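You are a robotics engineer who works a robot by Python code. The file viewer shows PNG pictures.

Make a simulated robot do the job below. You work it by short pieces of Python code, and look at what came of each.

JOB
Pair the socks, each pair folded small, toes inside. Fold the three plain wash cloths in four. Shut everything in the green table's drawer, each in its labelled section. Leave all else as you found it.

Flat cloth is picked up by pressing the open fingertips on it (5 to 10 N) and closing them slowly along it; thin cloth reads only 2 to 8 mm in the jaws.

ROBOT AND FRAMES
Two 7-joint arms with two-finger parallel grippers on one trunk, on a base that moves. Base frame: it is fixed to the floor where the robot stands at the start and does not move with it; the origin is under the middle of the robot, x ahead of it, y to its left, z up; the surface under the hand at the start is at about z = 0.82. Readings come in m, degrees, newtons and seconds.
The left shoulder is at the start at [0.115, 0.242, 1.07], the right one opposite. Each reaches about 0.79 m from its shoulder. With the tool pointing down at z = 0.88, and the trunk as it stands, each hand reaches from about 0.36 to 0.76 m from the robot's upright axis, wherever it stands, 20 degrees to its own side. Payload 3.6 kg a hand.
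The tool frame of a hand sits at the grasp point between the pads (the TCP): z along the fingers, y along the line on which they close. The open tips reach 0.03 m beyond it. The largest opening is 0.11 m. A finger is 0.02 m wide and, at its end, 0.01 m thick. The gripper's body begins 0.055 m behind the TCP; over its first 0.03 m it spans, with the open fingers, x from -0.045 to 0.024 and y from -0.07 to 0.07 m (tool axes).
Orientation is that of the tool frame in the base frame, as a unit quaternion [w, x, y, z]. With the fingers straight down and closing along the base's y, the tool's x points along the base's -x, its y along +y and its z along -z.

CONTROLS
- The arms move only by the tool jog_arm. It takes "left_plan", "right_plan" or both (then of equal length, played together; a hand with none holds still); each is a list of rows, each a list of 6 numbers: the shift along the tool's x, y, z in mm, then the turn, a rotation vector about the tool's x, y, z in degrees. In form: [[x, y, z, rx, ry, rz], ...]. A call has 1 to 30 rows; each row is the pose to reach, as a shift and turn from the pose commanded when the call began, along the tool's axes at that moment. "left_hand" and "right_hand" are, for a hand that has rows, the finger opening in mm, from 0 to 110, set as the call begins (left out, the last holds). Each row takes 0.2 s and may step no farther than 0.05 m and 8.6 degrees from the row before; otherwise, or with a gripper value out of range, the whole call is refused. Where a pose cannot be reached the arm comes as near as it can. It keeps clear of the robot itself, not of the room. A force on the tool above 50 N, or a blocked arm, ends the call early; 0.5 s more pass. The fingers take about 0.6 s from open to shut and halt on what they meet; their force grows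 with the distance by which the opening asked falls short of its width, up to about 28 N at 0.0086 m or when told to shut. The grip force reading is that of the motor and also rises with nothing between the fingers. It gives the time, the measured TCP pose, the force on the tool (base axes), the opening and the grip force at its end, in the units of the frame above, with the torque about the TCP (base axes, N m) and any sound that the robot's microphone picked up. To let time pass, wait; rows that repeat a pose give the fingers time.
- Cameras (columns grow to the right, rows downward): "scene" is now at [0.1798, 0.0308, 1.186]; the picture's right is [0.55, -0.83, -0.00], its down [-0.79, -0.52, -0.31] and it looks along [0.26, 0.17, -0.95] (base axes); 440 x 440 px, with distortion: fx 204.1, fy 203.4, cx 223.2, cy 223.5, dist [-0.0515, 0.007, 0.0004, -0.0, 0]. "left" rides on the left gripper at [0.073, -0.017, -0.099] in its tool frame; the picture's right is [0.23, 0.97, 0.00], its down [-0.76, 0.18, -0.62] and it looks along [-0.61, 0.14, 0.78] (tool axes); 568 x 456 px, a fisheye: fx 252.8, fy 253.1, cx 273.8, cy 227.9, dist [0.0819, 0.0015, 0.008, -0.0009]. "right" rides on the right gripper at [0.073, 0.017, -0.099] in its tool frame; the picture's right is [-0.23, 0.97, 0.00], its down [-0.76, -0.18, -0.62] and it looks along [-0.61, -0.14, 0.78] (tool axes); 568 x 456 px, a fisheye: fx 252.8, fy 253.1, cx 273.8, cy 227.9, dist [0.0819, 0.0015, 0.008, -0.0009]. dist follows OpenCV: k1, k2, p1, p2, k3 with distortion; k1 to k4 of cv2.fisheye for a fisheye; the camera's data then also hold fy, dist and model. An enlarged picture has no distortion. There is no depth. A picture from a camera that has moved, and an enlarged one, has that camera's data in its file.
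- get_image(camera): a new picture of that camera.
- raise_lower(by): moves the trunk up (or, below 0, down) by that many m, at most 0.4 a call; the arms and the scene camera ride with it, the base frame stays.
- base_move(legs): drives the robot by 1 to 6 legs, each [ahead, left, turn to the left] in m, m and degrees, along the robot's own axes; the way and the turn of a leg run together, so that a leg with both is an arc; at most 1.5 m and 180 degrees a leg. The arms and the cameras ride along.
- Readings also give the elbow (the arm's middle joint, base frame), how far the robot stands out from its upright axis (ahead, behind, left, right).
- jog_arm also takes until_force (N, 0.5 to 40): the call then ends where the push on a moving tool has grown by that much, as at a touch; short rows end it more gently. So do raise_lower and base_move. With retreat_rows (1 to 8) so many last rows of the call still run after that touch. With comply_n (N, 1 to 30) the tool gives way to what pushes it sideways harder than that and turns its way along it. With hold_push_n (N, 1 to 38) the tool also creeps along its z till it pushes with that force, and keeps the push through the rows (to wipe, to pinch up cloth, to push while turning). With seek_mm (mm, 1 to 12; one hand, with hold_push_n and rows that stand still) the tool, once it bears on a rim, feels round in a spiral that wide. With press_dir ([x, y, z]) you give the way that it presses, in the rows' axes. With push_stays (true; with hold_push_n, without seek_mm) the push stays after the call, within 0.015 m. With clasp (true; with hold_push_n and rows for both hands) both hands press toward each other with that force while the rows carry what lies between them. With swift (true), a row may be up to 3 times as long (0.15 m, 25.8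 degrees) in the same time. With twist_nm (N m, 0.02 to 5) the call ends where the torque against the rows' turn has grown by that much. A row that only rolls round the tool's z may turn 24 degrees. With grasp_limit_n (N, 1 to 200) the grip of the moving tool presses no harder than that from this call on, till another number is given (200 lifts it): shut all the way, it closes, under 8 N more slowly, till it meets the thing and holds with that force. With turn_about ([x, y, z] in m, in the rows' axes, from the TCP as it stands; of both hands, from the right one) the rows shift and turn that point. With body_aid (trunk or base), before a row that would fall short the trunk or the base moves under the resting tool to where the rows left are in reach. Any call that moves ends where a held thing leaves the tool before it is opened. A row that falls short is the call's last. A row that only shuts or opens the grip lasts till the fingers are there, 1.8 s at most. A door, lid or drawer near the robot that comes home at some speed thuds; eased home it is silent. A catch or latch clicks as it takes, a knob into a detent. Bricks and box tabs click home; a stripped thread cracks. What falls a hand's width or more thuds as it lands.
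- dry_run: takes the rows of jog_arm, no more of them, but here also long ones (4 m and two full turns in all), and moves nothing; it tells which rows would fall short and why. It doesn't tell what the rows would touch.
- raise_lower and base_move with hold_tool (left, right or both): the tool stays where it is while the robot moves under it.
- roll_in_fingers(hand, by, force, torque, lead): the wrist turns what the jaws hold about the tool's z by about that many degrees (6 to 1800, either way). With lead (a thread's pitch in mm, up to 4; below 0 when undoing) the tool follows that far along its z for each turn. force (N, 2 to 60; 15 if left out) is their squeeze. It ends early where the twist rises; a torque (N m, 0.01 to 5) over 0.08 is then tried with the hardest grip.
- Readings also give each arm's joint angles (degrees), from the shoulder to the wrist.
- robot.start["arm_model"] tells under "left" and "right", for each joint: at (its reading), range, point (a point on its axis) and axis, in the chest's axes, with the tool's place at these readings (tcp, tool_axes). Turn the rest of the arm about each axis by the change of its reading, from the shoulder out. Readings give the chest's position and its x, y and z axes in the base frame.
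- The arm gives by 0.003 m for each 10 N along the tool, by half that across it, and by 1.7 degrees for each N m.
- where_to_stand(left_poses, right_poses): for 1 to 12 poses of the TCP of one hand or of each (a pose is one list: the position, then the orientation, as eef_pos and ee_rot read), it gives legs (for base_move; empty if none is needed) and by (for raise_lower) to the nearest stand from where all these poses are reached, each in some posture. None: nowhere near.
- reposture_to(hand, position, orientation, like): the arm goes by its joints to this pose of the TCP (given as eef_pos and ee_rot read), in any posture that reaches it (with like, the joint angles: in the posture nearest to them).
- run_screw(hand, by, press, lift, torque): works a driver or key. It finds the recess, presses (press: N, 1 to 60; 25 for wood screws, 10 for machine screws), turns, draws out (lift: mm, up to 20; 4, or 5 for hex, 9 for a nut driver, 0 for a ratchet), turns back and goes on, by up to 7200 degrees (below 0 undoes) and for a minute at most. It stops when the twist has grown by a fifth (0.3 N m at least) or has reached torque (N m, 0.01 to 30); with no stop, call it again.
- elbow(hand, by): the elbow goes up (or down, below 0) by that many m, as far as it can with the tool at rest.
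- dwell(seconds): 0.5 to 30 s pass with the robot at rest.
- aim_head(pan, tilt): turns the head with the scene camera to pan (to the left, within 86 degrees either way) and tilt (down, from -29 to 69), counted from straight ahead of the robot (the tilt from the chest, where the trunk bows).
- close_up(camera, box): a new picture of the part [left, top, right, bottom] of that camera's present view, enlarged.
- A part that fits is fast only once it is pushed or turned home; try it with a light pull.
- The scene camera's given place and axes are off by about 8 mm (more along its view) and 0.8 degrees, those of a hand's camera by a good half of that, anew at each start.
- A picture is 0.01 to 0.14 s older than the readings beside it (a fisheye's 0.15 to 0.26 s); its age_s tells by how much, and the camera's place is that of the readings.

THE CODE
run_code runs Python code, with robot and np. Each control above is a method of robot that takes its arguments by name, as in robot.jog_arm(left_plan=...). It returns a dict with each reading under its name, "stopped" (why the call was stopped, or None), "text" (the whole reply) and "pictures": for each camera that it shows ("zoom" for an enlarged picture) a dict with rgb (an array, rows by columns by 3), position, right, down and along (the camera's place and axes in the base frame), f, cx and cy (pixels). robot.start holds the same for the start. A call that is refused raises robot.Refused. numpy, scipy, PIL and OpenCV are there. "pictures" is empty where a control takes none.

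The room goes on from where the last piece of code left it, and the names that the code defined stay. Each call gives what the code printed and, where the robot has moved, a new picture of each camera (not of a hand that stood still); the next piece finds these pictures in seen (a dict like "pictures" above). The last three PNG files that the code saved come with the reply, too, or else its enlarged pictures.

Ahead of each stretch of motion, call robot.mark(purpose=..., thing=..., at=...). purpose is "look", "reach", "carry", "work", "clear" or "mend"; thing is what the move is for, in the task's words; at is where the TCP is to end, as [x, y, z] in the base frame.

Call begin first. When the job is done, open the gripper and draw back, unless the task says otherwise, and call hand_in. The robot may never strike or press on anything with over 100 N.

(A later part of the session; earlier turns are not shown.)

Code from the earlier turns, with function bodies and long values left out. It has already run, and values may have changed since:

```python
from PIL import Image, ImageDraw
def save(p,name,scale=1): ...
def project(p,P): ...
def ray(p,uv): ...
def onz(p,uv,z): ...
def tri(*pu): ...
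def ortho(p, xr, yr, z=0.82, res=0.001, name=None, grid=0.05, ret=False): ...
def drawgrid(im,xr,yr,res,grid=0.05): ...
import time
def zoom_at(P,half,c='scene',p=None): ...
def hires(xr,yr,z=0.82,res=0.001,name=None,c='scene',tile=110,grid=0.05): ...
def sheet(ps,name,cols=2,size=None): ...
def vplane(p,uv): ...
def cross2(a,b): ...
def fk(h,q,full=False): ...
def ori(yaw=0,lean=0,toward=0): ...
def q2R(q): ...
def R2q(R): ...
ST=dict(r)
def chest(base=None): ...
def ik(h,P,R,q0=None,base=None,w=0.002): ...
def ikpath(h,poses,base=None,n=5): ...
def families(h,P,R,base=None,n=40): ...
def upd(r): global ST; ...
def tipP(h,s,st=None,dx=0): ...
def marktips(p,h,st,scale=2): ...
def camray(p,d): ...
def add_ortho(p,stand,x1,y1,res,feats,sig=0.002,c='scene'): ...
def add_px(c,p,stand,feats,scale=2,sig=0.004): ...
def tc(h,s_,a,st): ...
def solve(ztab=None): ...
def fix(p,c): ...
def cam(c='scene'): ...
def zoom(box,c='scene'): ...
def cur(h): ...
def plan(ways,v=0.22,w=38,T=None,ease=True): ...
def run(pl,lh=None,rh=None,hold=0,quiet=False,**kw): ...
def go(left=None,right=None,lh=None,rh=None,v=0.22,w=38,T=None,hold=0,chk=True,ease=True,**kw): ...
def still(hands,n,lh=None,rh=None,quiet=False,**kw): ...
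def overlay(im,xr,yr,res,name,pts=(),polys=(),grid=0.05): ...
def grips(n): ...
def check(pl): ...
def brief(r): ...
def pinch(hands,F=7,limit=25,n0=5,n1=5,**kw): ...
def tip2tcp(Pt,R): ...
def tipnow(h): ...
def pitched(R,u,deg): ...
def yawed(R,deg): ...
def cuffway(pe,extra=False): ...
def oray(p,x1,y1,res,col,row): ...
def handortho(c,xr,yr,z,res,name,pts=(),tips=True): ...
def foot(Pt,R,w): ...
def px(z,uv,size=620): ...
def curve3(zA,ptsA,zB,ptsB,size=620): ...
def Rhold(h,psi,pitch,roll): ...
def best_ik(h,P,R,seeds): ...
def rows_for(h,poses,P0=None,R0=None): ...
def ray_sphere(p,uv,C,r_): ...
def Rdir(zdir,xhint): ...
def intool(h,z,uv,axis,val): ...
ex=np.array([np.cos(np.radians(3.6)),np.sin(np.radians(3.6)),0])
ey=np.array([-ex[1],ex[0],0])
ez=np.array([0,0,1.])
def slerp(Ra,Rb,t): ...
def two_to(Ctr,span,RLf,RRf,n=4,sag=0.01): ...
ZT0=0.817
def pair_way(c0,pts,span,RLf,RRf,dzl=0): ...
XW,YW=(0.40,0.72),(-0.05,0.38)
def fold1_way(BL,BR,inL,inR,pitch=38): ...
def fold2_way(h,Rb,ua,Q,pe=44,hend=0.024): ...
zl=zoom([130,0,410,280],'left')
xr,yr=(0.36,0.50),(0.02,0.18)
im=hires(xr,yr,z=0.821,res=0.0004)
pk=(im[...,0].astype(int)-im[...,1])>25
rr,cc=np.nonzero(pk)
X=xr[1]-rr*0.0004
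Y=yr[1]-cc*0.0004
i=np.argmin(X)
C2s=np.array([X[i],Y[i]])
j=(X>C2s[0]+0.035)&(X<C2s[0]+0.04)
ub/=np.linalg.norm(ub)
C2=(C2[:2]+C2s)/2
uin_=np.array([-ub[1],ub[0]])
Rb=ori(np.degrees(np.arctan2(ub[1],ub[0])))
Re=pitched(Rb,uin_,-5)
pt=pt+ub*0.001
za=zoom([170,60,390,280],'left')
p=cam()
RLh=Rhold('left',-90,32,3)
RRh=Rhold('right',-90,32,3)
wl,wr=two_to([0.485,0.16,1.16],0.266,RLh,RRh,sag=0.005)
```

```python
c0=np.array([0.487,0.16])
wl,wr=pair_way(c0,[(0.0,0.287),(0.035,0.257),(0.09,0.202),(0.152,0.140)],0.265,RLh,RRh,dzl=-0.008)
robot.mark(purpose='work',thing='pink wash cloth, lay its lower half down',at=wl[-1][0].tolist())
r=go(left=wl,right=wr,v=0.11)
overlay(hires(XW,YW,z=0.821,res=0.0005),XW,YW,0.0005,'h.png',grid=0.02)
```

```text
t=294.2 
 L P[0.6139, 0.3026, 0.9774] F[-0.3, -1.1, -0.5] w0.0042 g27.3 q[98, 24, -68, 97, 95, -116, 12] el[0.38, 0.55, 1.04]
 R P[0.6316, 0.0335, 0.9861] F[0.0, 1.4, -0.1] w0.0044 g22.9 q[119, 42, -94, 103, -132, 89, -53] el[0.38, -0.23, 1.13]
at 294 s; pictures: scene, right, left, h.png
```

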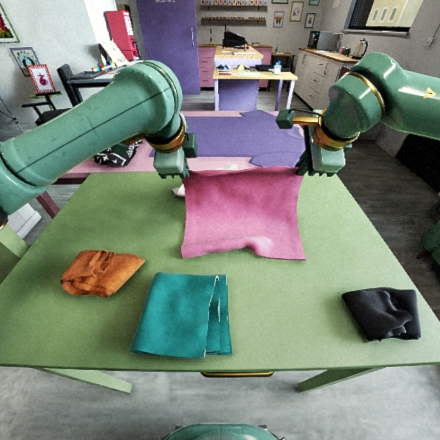

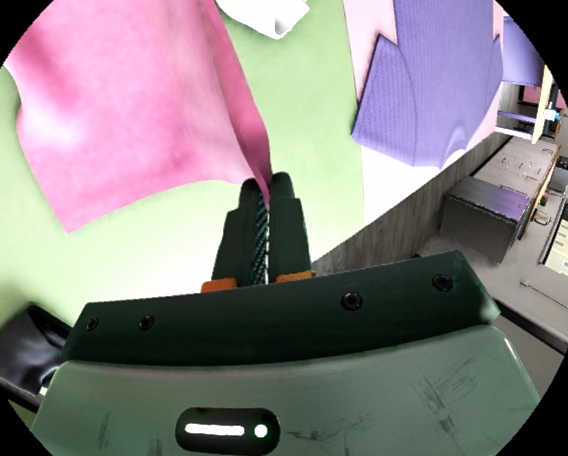

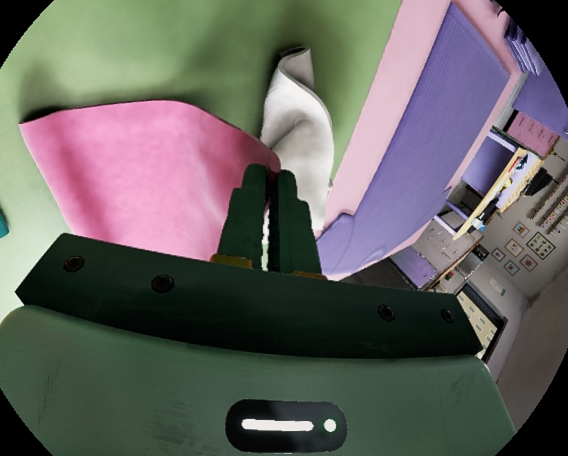

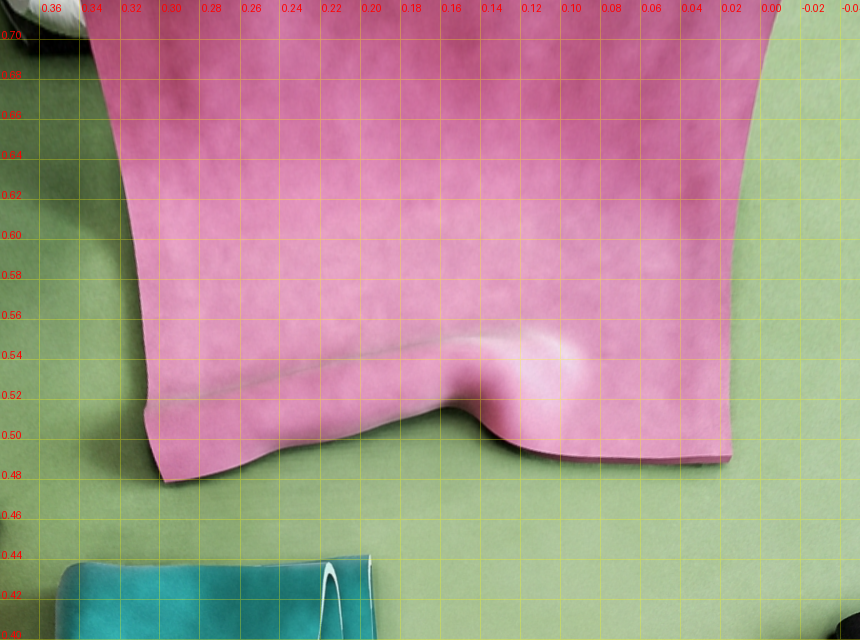

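```python
wl,wr=pair_way(c0,[(0.198,0.150)],0.264,RLh,RRh,dzl=-0.008)
robot.mark(purpose='mend',thing='pink wash cloth, roll out its edge',at=wl[-1][0].tolist())
r=go(left=wl,right=wr,v=0.07)
overlay(hires(XW,YW,z=0.821,res=0.0005),XW,YW,0.0005,'h.png',grid=0.02)
```

```text
t=295.9 
 L P[0.6605, 0.3045, 0.9886] F[-0.4, 0.0, -0.3] w0.0042 g27.2 q[99, 19, -66, 84, 92, -112, 2] el[0.39, 0.52, 1.05]
 R P[0.6773, 0.0387, 0.996] F[0.1, 0.7, -0.3] w0.0044 g23.0 q[119, 37, -94, 90, -129, 87, -60] el[0.39, -0.2, 1.13]
at 296 s; pictures: scene, right, left, h.png
```

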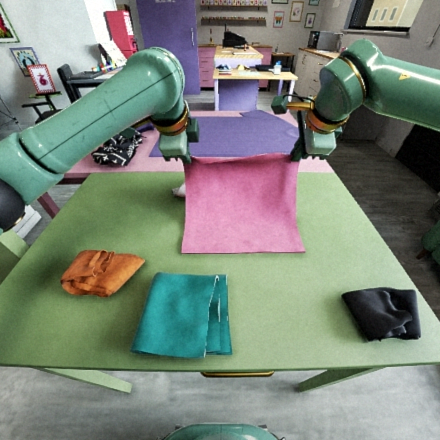

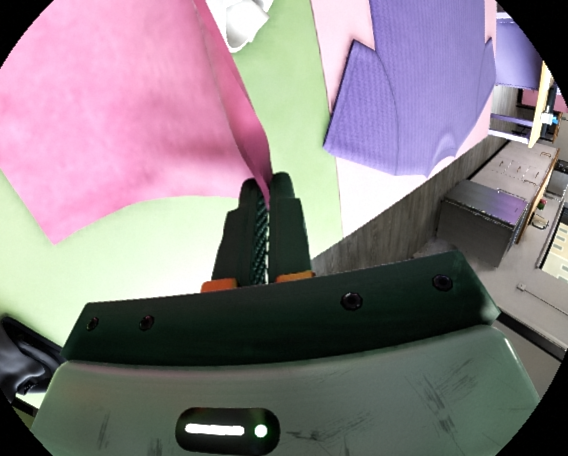

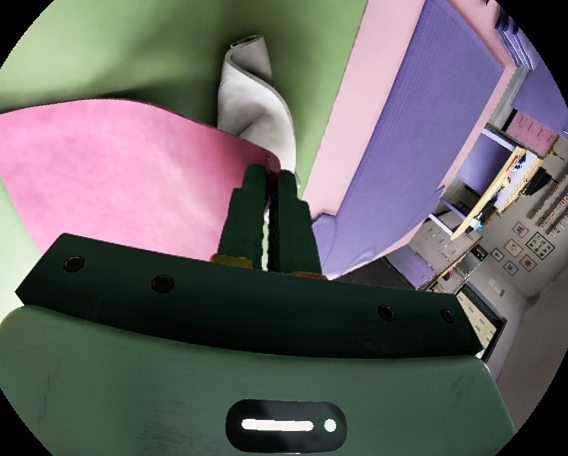

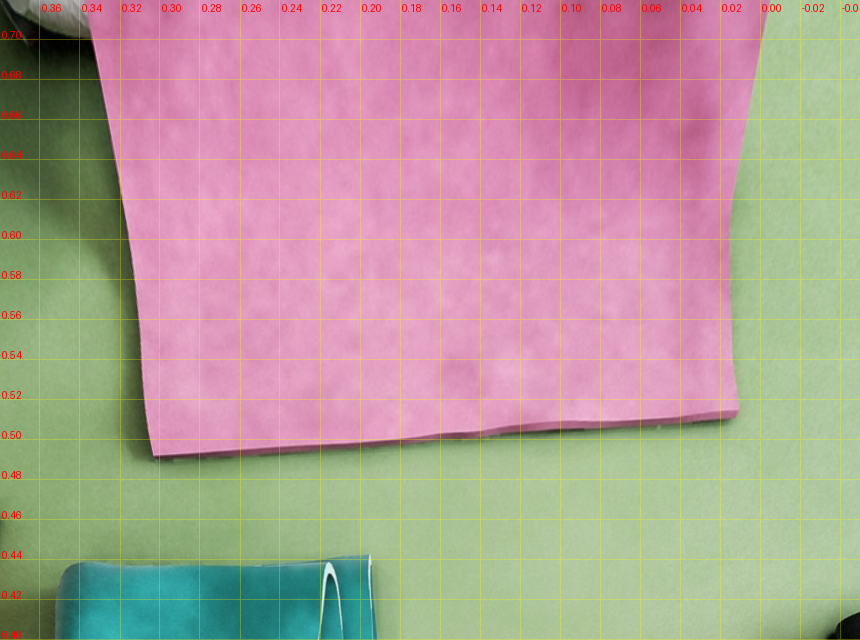

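```python
BL=np.array([0.492,0.304]);BR=np.array([0.514,0.011])
def fold1_way(BL,BR,inL,inR,dL=0,dR=0,pitch=36):
    e_y=np.r_[BL-BR,0];e_y/=np.linalg.norm(e_y);e_x=np.array([e_y[1],-e_y[0],0]);wl=[];wr=[]
    for dx,h,pi in[(0.125,0.128,33),(0.075,0.092,34),(0.038,0.05,pitch),(0.023,0.021,pitch)]:
        Ra=Rhold('left',-90,pi,3);Rb=Rhold('right',-90,pi,5)
        wl.append((tip2tcp(np.r_[BL,ZT0]-e_y*inL+e_x*(dx+dL)+ez*(h-dL*h/0.2),Ra),Ra));wr.append((tip2tcp(np.r_[BR,ZT0]+e_y*inR+e_x*(dx+dR)+ez*(h-dR*h/0.2),Rb),Rb))
    return wl,wr
wl,wr=fold1_way(BL,BR,0.016,0.014,0.006,-0.004)
robot.mark(purpose='work',thing='pink wash cloth, first fold',at=wl[-1][0].tolist())
r=go(left=wl,right=wr,v=0.09)
overlay(hires(XW,YW,z=0.823,res=0.0005),XW,YW,0.0005,'h.png',[BL,BR],grid=0.02)
sheet([zoom([150,50,370,270],'left'),zoom([160,50,380,270],'right')],'z.png',size=620)
```

```text
t=299.4 
 L P[0.5047, 0.2902, 0.8615] F[-0.5, -0.3, 0.0] w0.0042 g26.9 q[85, 30, -80, 124, 78, -117, 35] el[0.35, 0.58, 0.97]
 R P[0.5139, 0.0233, 0.864] F[0.5, 0.9, -0.1] w0.0044 g22.4 q[105, 55, -101, 134, -159, 86, -29] el[0.34, -0.28, 1.06]
at 299 s; pictures: scene, right, left, h.png, z.png
```

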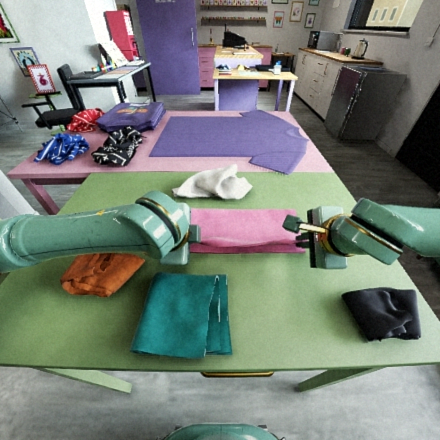

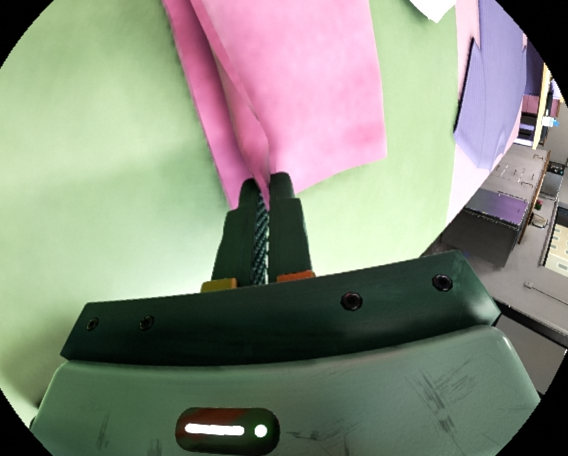

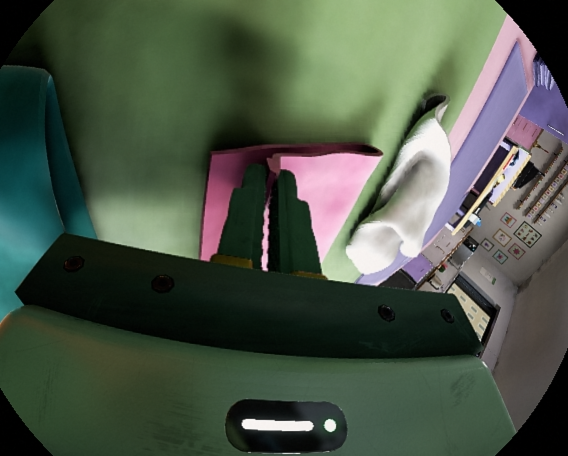

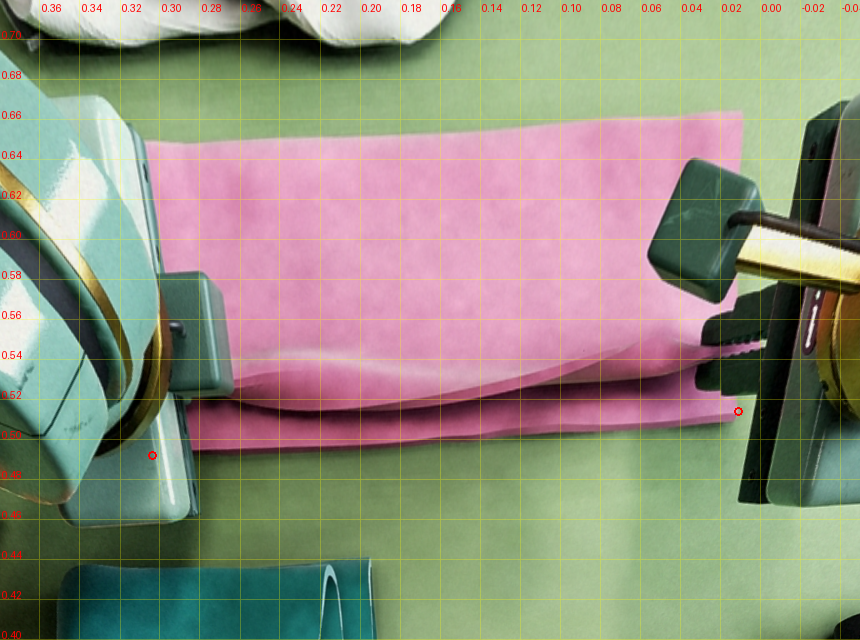

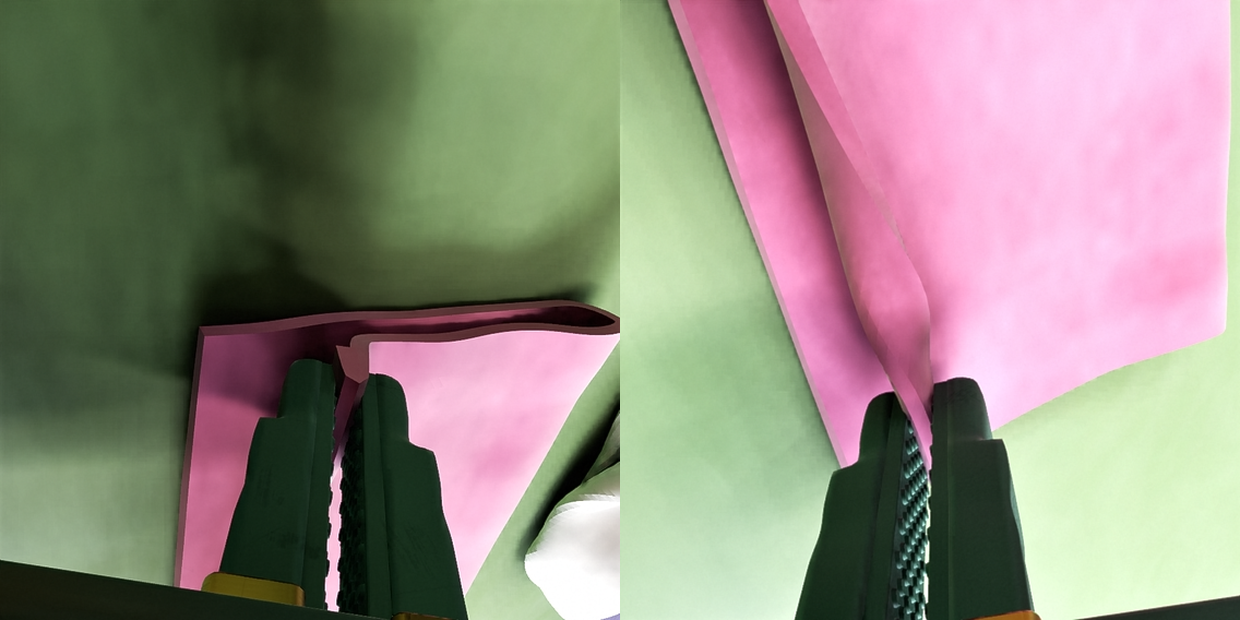

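```python
def release_fold1(thing,left_to,right_to,w=22):
    robot.mark(purpose='clear',thing=thing+', corners',at=[0.47,0.29,0.90])
    still(['left','right'],1,lh=w,rh=w,quiet=True)
    tl,tr=tipnow('left'),tipnow('right')
    Ra1,Rb1=Rhold('left',-90,30,3),Rhold('right',-90,28,5);Ra2,Rb2=Rhold('left',-90,22,3),Rhold('right',-95,18,5)
    wl=[(tip2tcp(tl-ex*0.026+ez*0.01,Ra1),Ra1),(tip2tcp(tl-ex*0.032+ez*0.05+ey*0.03,Ra2),Ra2),([0.52,0.46,0.96],Rhold('left',-80,18,0)),left_to]
    wr=[(tip2tcp(tr-ex*0.024+ez*0.01,Rb1),Rb1),(tip2tcp(tr-ex*0.03+ez*0.05,Rb2),Rb2),([0.52,0.10,0.92],ori(-130,10,0)),right_to]
    robot.mark(purpose='reach',thing=thing+', left end',at=[0.555,0.29,0.855])
    return go(left=wl,right=wr,v=0.16)
r=release_fold1('pink wash cloth',([0.60,0.54,0.98],Rhold('left',-70,15,0)),([0.55,0.235,0.915],ori(-176)))
overlay(hires(XW,YW,z=0.825,res=0.0005),XW,YW,0.0005,'h.png',[BL,BR],grid=0.02)
overlay(hires(XW,YW,z=0.825,res=0.0005,c='right',tile=240),XW,YW,0.0005,'hr.png',[BL,BR],grid=0.02)
```

```text
t=303.6 
 L P[0.5987, 0.5401, 0.9805] F[-0.6, 0.6, -0.2] w0.0223 g0.1 q[99, 48, -63, 87, 118, -124, 8] el[0.31, 0.66, 1.06]
 R P[0.5504, 0.2349, 0.9156] F[0.4, -0.2, -0.1] w0.0225 g0.0 q[108, 5, -86, 74, -128, 116, 30] el[0.44, -0.03, 1.08]
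at 304 s; pictures: scene, right, left, h.png, hr.png
```

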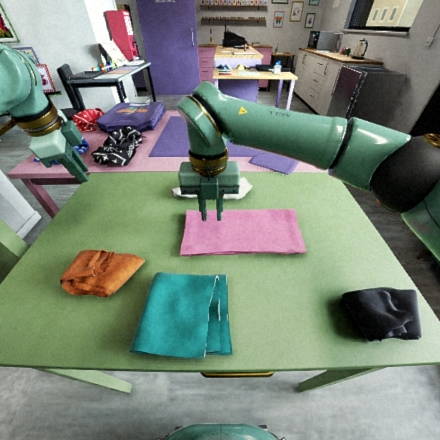

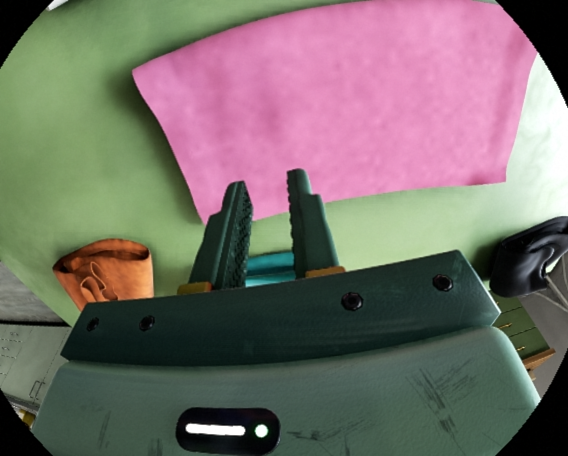

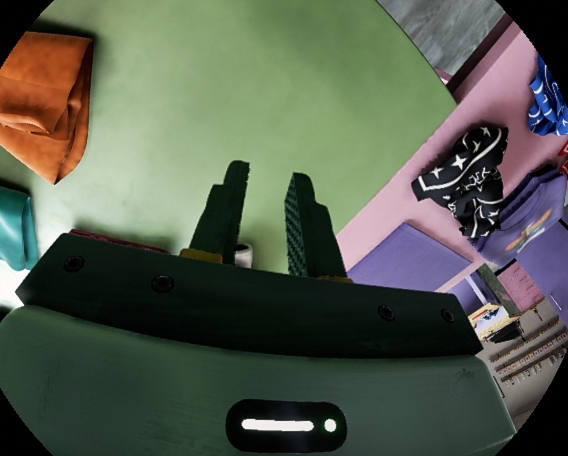

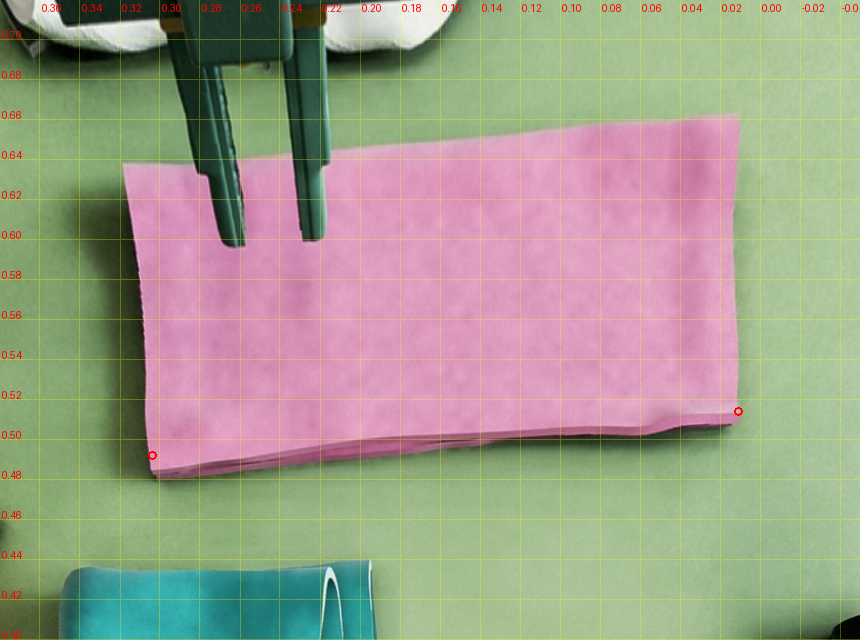

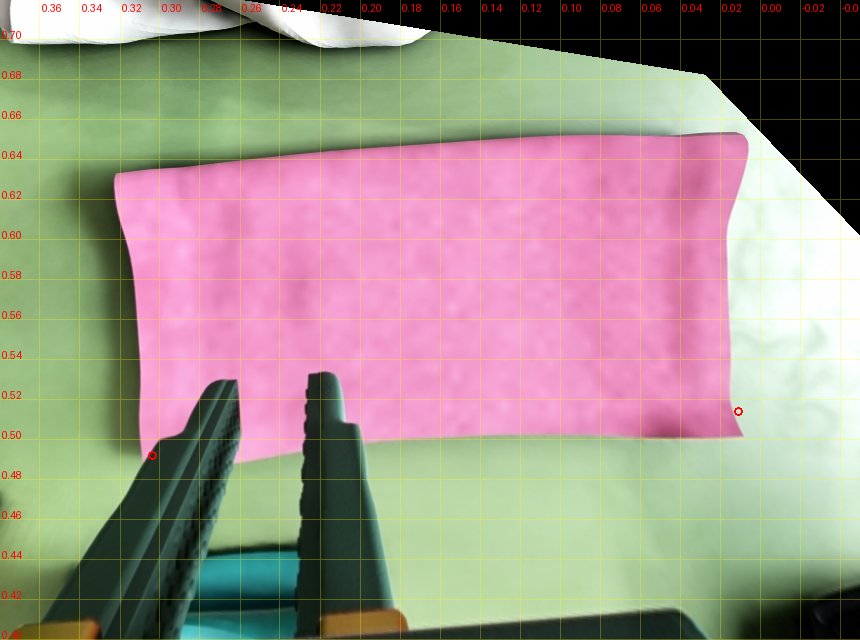

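```python
import inspect
print(cur('right'), cur('left'))
```

```text
(array([0.5504, 0.2349, 0.9156]), array([[ 0.9973,  0.074 , -0.002 ],
       [ 0.074 , -0.9973, -0.0001],
       [-0.002 , -0.0001, -1.    ]])) (array([0.5987, 0.5401, 0.9805]), array([[-0.387 ,  0.8853,  0.2578],
       [ 0.9183,  0.3954,  0.0206],
       [-0.0837,  0.2447, -0.966 ]]))
at 304 s; pictures: none, as the robot has not moved
```

```python
xr,yr=(0.25,0.92),(-0.25,0.62)
im=hires(xr,yr,0.822,0.001)
overlay(im,xr,yr,0.001,'a.png',pts=[(0.557,0.311),(0.582,0.014)])
Image.fromarray(cam('scene')['rgb'].astype(np.uint8)).resize((880,880)).save('b.png')
Image.fromarray(cam('right')['rgb'].astype(np.uint8)).resize((1136,912)).save('c.png')
```

```text
at 304 s; pictures: a.png, b.png, c.png
```

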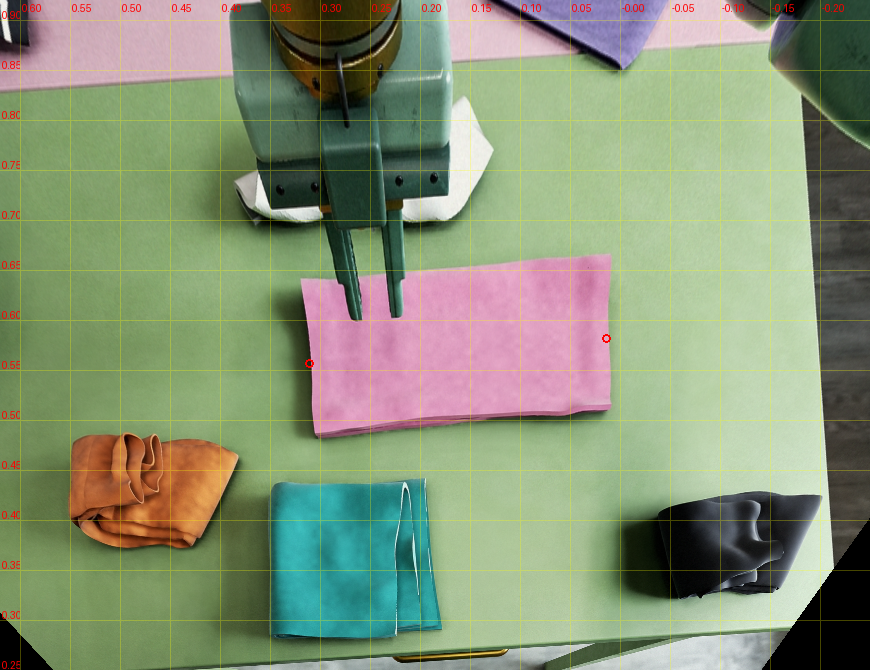

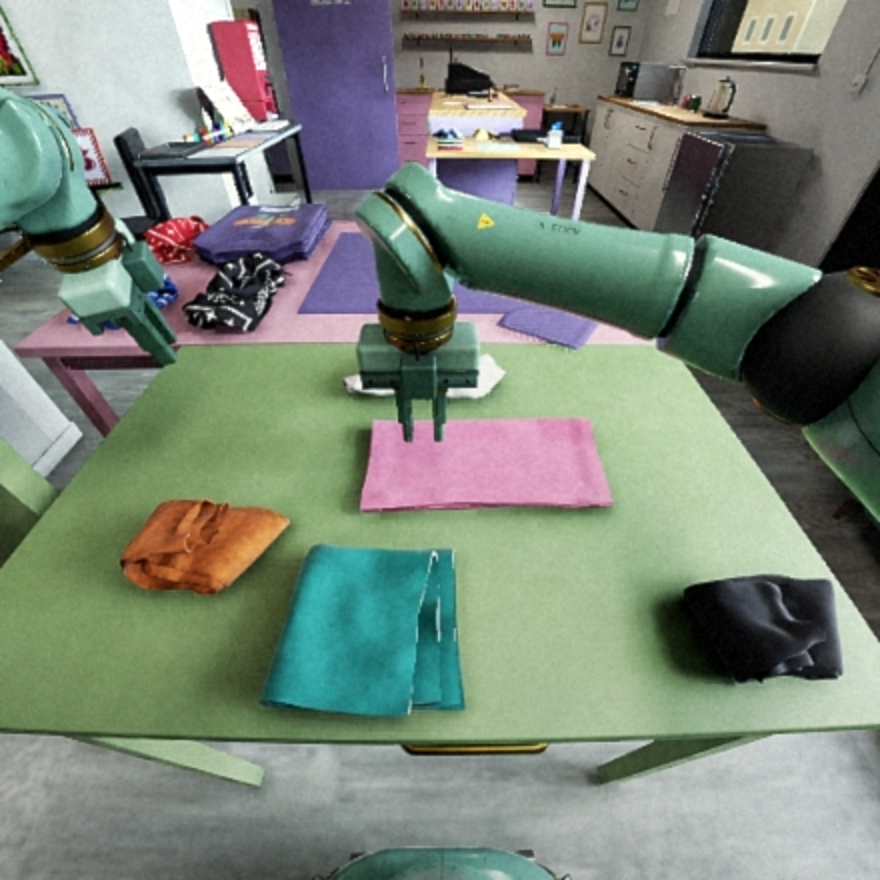

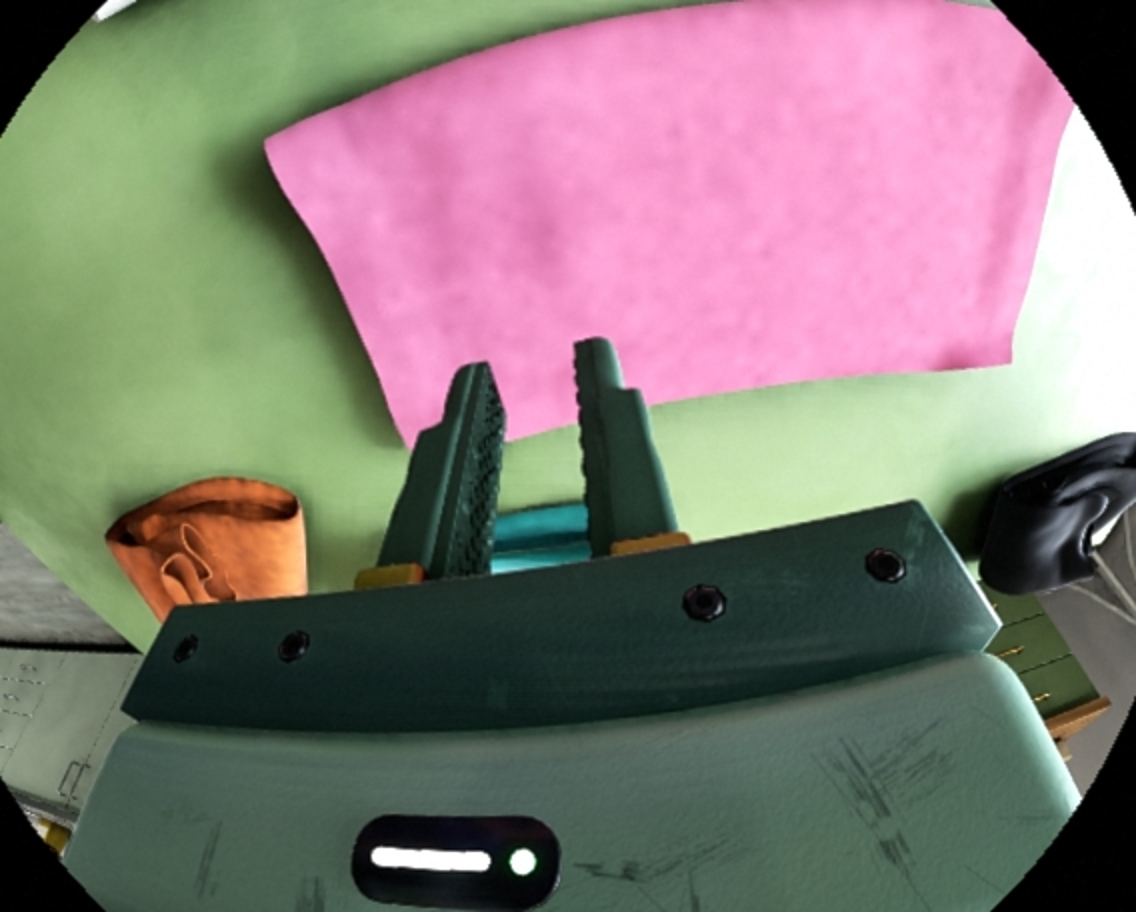

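```python
ua=np.array([0.085,-0.996]);ua/=np.linalg.norm(ua);pa=np.array([-ua[1],ua[0]])
Rf=ori(-180+4.9);Re=pitched(Rf,ua,-8)
Le=np.array([0.557,0.310]);C=Le+ua*0.018-pa*0.003
robot.mark(purpose='reach',thing='pink wash cloth, left end',at=list(tip2tcp(np.r_[C,0.826],Re)))
go(right=[(tip2tcp(np.r_[C+ua*0.004,0.862],Re),Re),(tip2tcp(np.r_[C,0.829],Re),Re)],rh=44,v=0.14)
robot.mark(purpose='work',thing='pink wash cloth, pinch the left end',at=list(tip2tcp(np.r_[C,0.822],Re)))
pinch(['right'])
print(tipnow('right'),ST['right_opening'] if 'right_opening' in ST else [k for k in ST])
```

```text
t=304.9 
 L P[0.5985, 0.5401, 0.9805] F[-0.4, -0.3, 0.1] w0.0223 g0.1 q[99, 48, -63, 87, 118, -124, 8] el[0.31, 0.66, 1.06]
 R P[0.5553, 0.2953, 0.8585] F[0.3, 0.2, -0.1] w0.0445 g0.2 q[105, -14, -94, 50, -129, 114, 25] el[0.41, 0.07, 1.06]
pressed [([0.5555, 0.2946, 0.8535], [1.3, -1.4, 6.4])]
t=308.3 
 L P[0.5982, 0.5398, 0.9807] F[-0.3, -0.1, -0.2] w0.0223 g0.3 q[99, 48, -63, 87, 118, -124, 8] el[0.31, 0.66, 1.06]
 R P[0.5554, 0.2941, 0.8535] F[1.4, -1.8, 7.4] w0.0118 g21.0 q[104, -14, -95, 50, -130, 114, 26] el[0.41, 0.07, 1.06]
[0.556  0.2898 0.8238] ['stopped', 'text', 'time_s', 'left_eef_pos', 'left_ee_rot', 'left_force', 'left_torque', 'left_width', 'left_grip_force', 'left_joint angles', 'left_elbow', 'right_eef_pos', 'right_ee_rot', 'right_force', 'right_torque', 'right_width', 'right_grip_force', 'right_joint angles', 'right_elbow', 'trunk travel left (down, up)', 'robot x, y, heading', 'stands out', 'chest position', 'chest axes', 'head pan, tilt', 'pictures', "left joints allow a turn about the tool's z of", "right joints allow a turn about the tool's z of", 'left_mean force', 'right_mean force', 'stopped in row 4 (right hand)']
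at 308 s; pictures: scene, right
```

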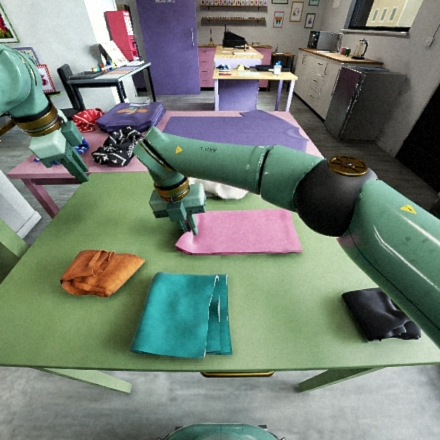

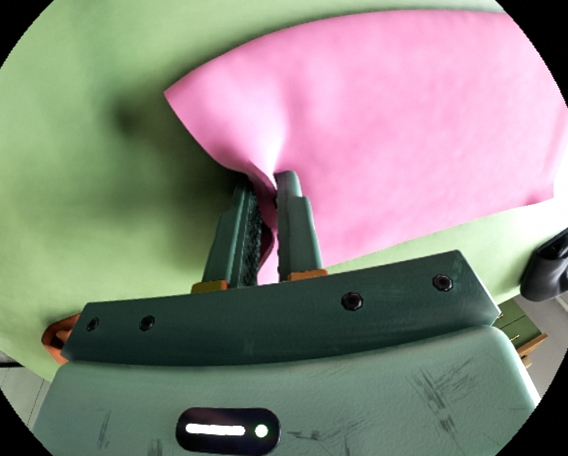

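```python
xr,yr=(0.44,0.72),(-0.05,0.38)
im=hires(xr,yr,0.823,0.0005)
overlay(im,xr,yr,0.0005,'a.png',pts=[tipnow('right')[:2]])
z=zoom([170,110,370,310],'right');Image.fromarray(z['rgb'].astype(np.uint8)).save('b.png')
z=zoom_at(tipnow('right'),36);Image.fromarray(z['rgb'].astype(np.uint8)).save('c.png')
```

```text
at 308 s; pictures: a.png, b.png, c.png
```

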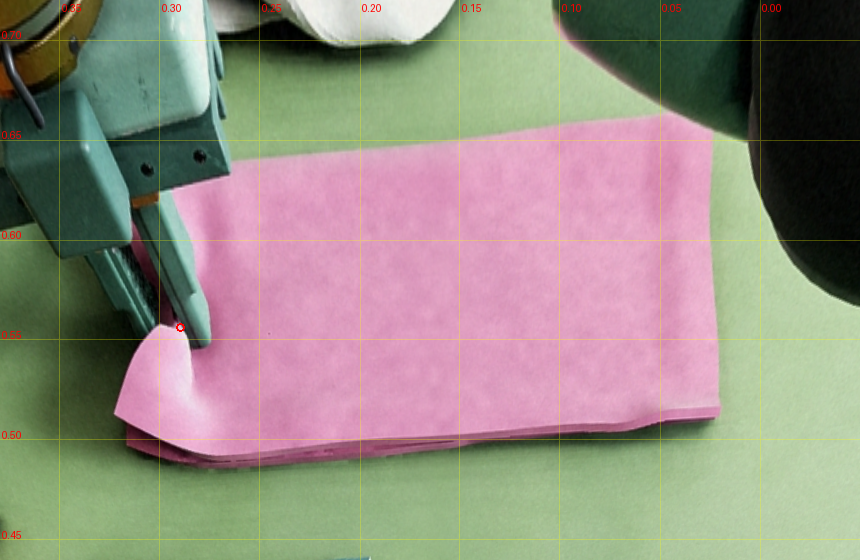

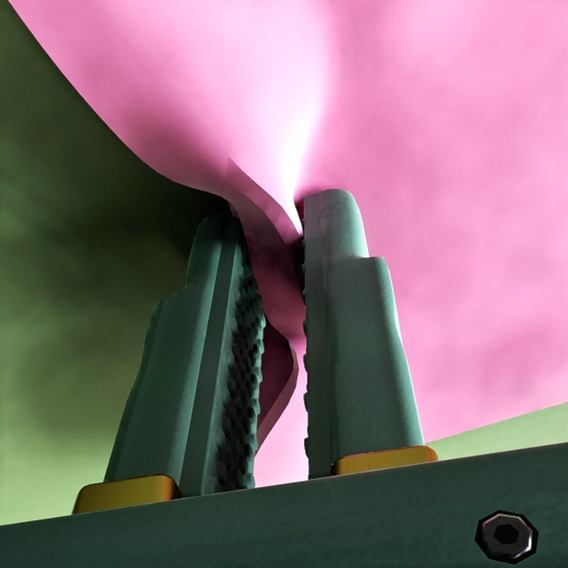

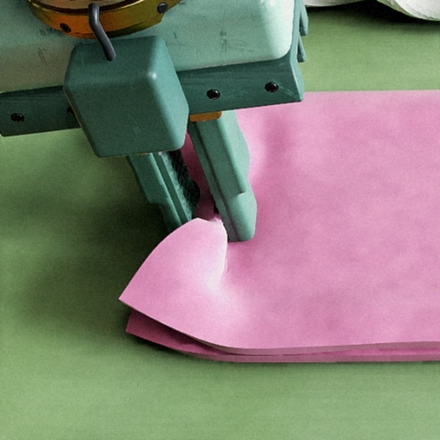

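```python
Rend=np.array([0.583,0.023]);Q=Rend-ua*0.024-pa*0.003
way=fold2_way('right',Rf,ua,Q,hend=0.027)
robot.mark(purpose='work',thing='pink wash cloth, second fold',at=list(way[-1][0]))
go(right=way,v=0.15)
print(tipnow('right'))
```

```text
t=311.5 
 L P[0.5984, 0.5398, 0.9807] F[-0.6, 0.3, -0.1] w0.0223 g0.0 q[99, 48, -63, 87, 118, -124, 7] el[0.31, 0.66, 1.06]
 R P[0.5807, 0.0257, 0.8615] F[0.2, 0.4, 0.7] w0.0107 g25.5 q[75, 47, -57, 86, -99, 90, 2] el[0.34, -0.25, 0.97]
[0.5787 0.0465 0.84  ]
at 312 s; pictures: scene, right
```

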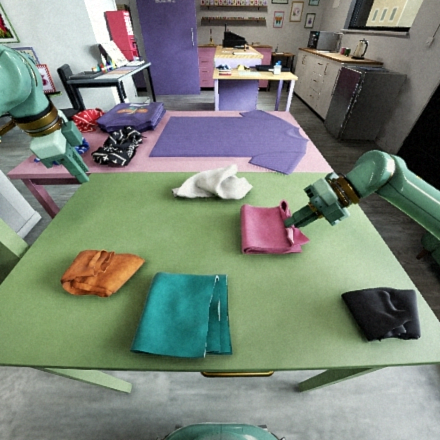

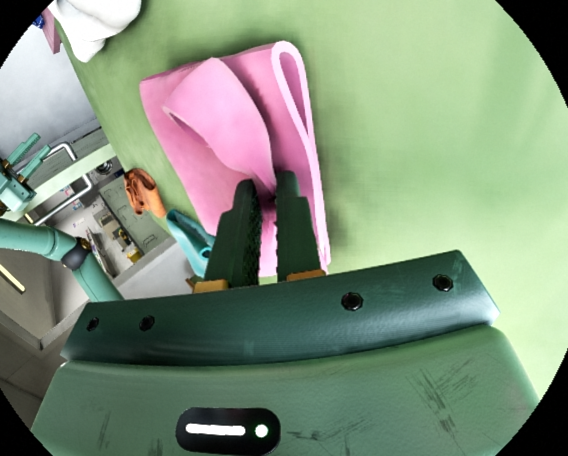

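```python
xr,yr=(0.44,0.72),(-0.08,0.35)
im=hires(xr,yr,0.826,0.0005)
overlay(im,xr,yr,0.0005,'a.png',pts=[tipnow('right')[:2]])
z=zoom([120,60,420,360],'right');Image.fromarray(z['rgb'].astype(np.uint8)).save('b.png')
z=zoom_at([0.56,0.10,0.83],55);Image.fromarray(z['rgb'].astype(np.uint8)).resize((880,880)).save('c.png')
```

```text
at 312 s; pictures: a.png, b.png, c.png
```

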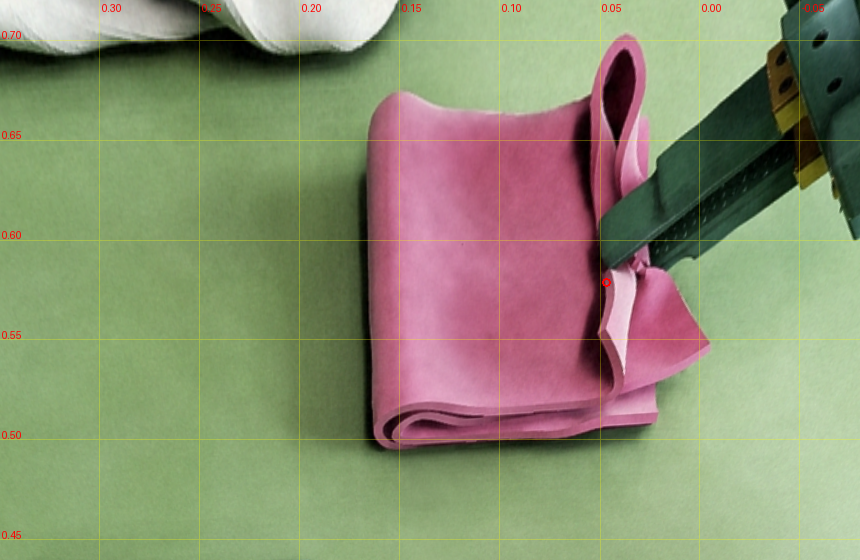

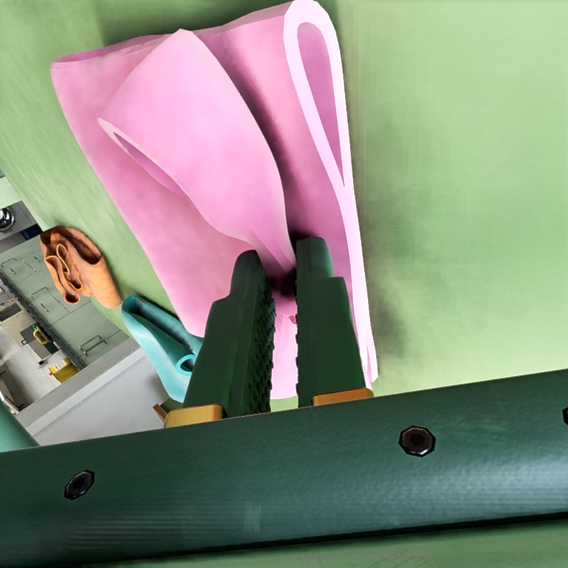

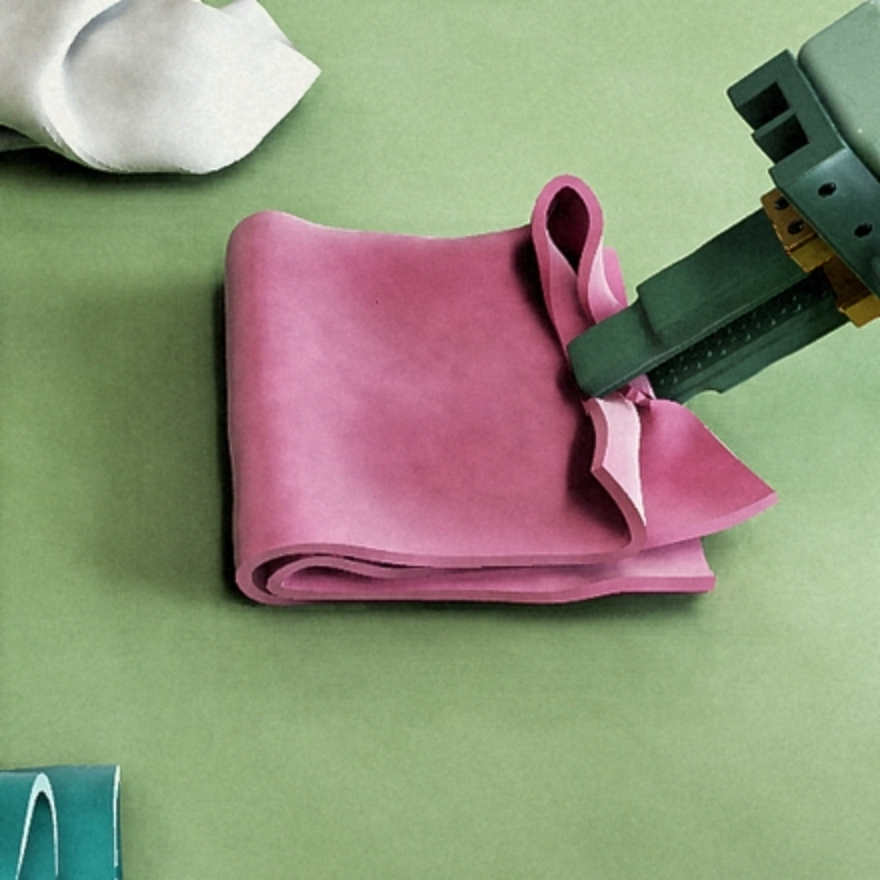

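```python
u3=np.r_[ua,0]
t=tipnow('right');R44=cur('right')[1]
robot.mark(purpose='clear',thing='pink wash cloth',at=[0.585,0.0,0.93])
still(['right'],1,rh=32,quiet=True)
R2=pitched(Rf,ua,34);R3=pitched(Rf,ua,15)
go(right=[(tip2tcp(t+u3*0.034+ez*0.006,R44),R44),(tip2tcp(t+u3*0.05+ez*0.035,R2),R2),(tip2tcp(t+u3*0.045+ez*0.085,R3),R3)],v=0.12)
```

```text
t=314.1 
 L P[0.5985, 0.5397, 0.9805] F[-0.4, 0.1, -0.2] w0.0223 g0.1 q[99, 48, -63, 87, 118, -124, 7] el[0.31, 0.66, 1.06]
 R P[0.5839, -0.0068, 0.9514] F[0.4, -0.2, 0.0] w0.0317 g0.1 q[102, 45, -73, 89, -120, 116, 5] el[0.38, -0.24, 1.06]
at 314 s; pictures: scene, right
```

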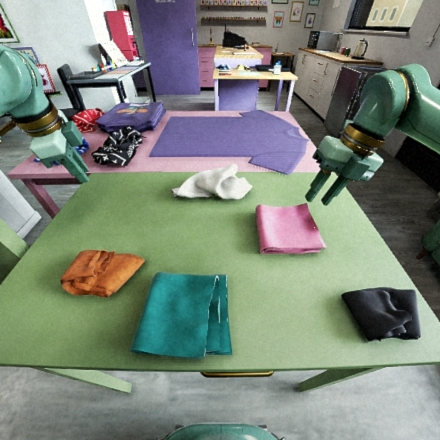

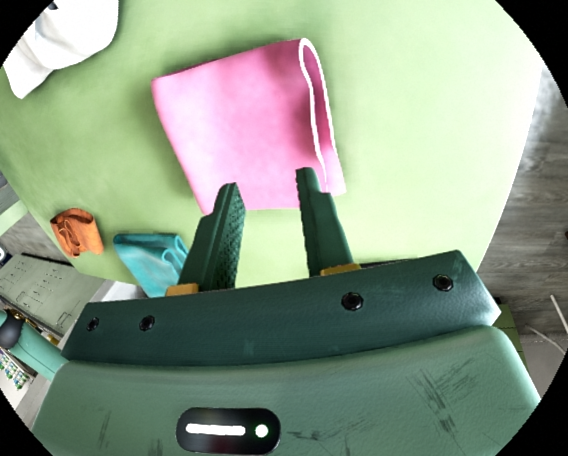

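```python
xr,yr=(0.44,0.72),(-0.08,0.35)
im=hires(xr,yr,0.828,0.0005)
overlay(im,xr,yr,0.0005,'a.png',pts=[])
z=zoom([120,30,420,330],'right');Image.fromarray(z['rgb'].astype(np.uint8)).save('b.png')
z=zoom_at([0.56,0.10,0.83],55);Image.fromarray(z['rgb'].astype(np.uint8)).resize((880,880)).save('c.png')
print(ST['stands out'],ST['robot x, y, heading'])
```

```text
[0.68, 0.28, 0.53, 0.52] [-0.0062, 0.1822, 3.3]
at 314 s; pictures: a.png, b.png, c.png
```

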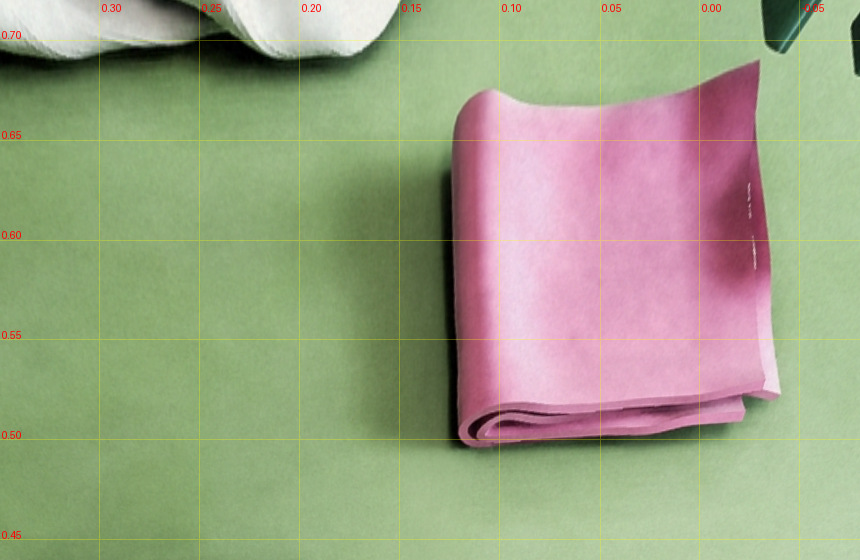

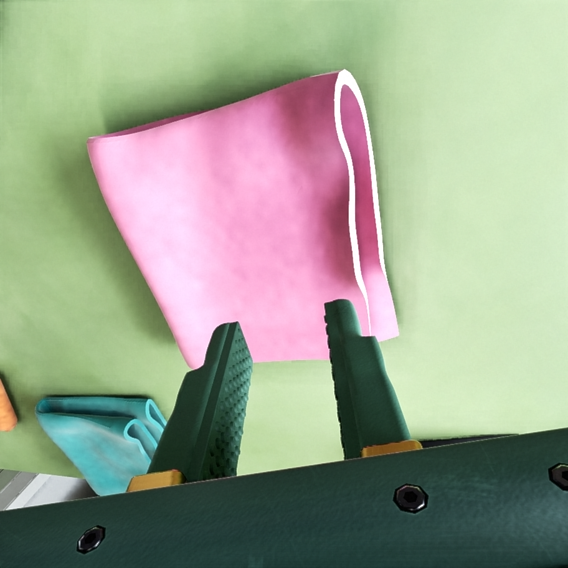

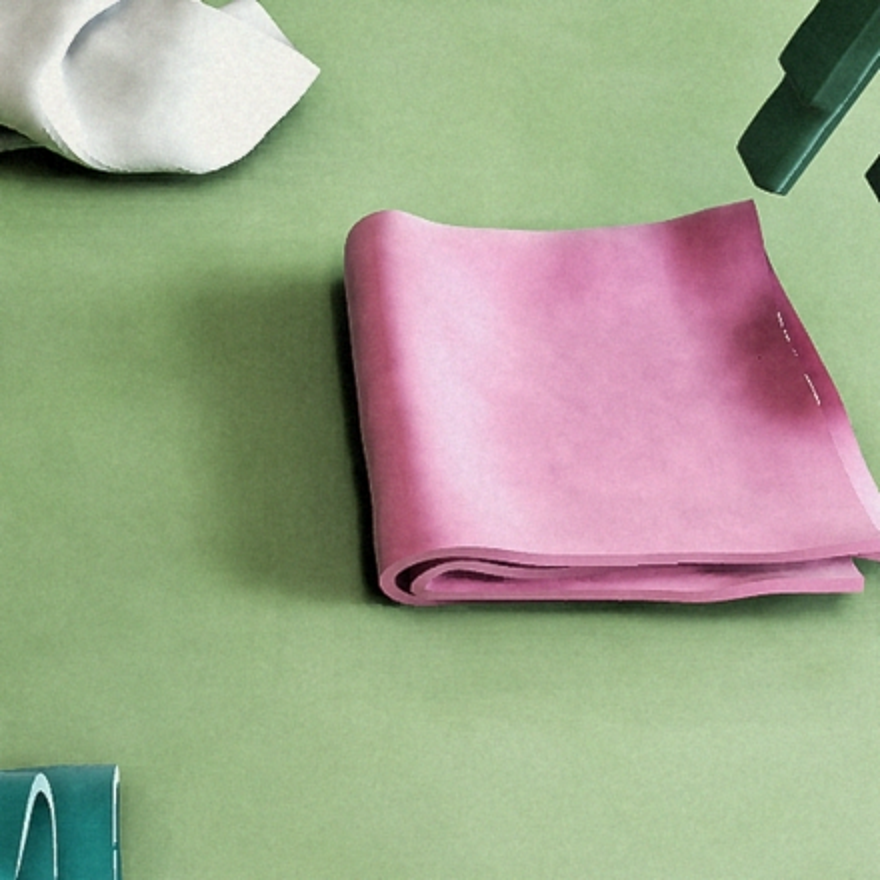

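```python
Rp=ori(-176)
edge_x=lambda y:0.297-(y+0.221)*0.0648
A=np.array([0.683,0.049]);B=np.array([edge_x(0.06)-0.028+0.149+0.010,0.062])
robot.mark(purpose='reach',thing='pink wash cloth, far edge',at=[A[0],A[1],0.851])
go(right=[([0.655,0.035,0.925],pitched(Rp,ua,5)),([A[0]+0.003,A[1],0.885],Rp),([A[0],A[1],0.852],Rp)],rh=76,v=0.16,quiet=True)
print(cur('right')[0],ST['right_force'])
robot.mark(purpose='carry',thing='pink wash cloth, push to the front edge',at=[B[0],B[1],0.851])
go(right=[([0.60,0.054,0.8515],Rp)],v=0.09)
```

```text
[0.6826 0.0499 0.8524] [0.5, -0.2, -0.2]
t=317.6 
 L P[0.5984, 0.54, 0.9805] F[-0.7, 0.4, -0.2] w0.0223 g0.1 q[99, 48, -63, 87, 118, -124, 7] el[0.31, 0.66, 1.06]
 R P[0.5998, 0.0538, 0.8509] F[0.5, 0.2, 0.2] w0.0758 g0.0 q[98, 30, -83, 83, -134, 112, 15] el[0.41, -0.17, 1.04]
at 318 s; pictures: scene, right
```

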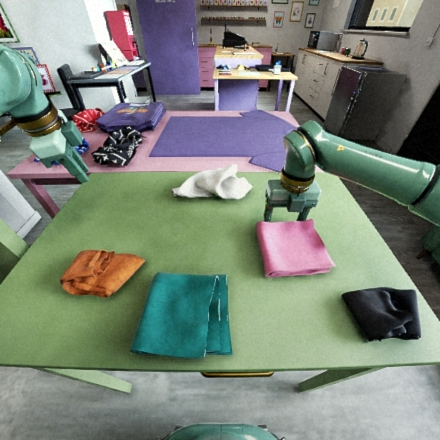

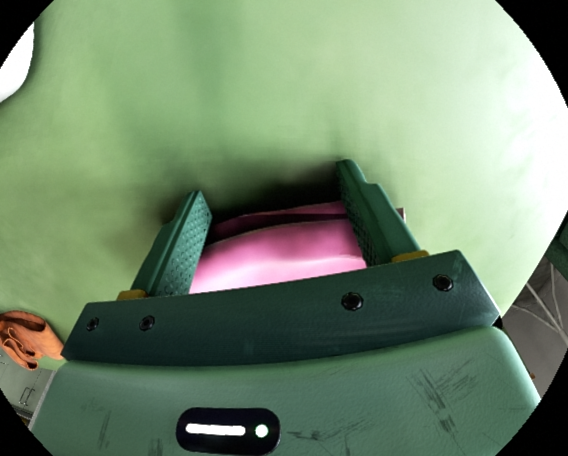

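```python
xr,yr=(0.24,0.64),(-0.12,0.38)
im=hires(xr,yr,0.823,0.0005)
overlay(im,xr,yr,0.0005,'a.png',pts=[tipnow('right')[:2]])
```

```text
at 318 s; pictures: a.png
```

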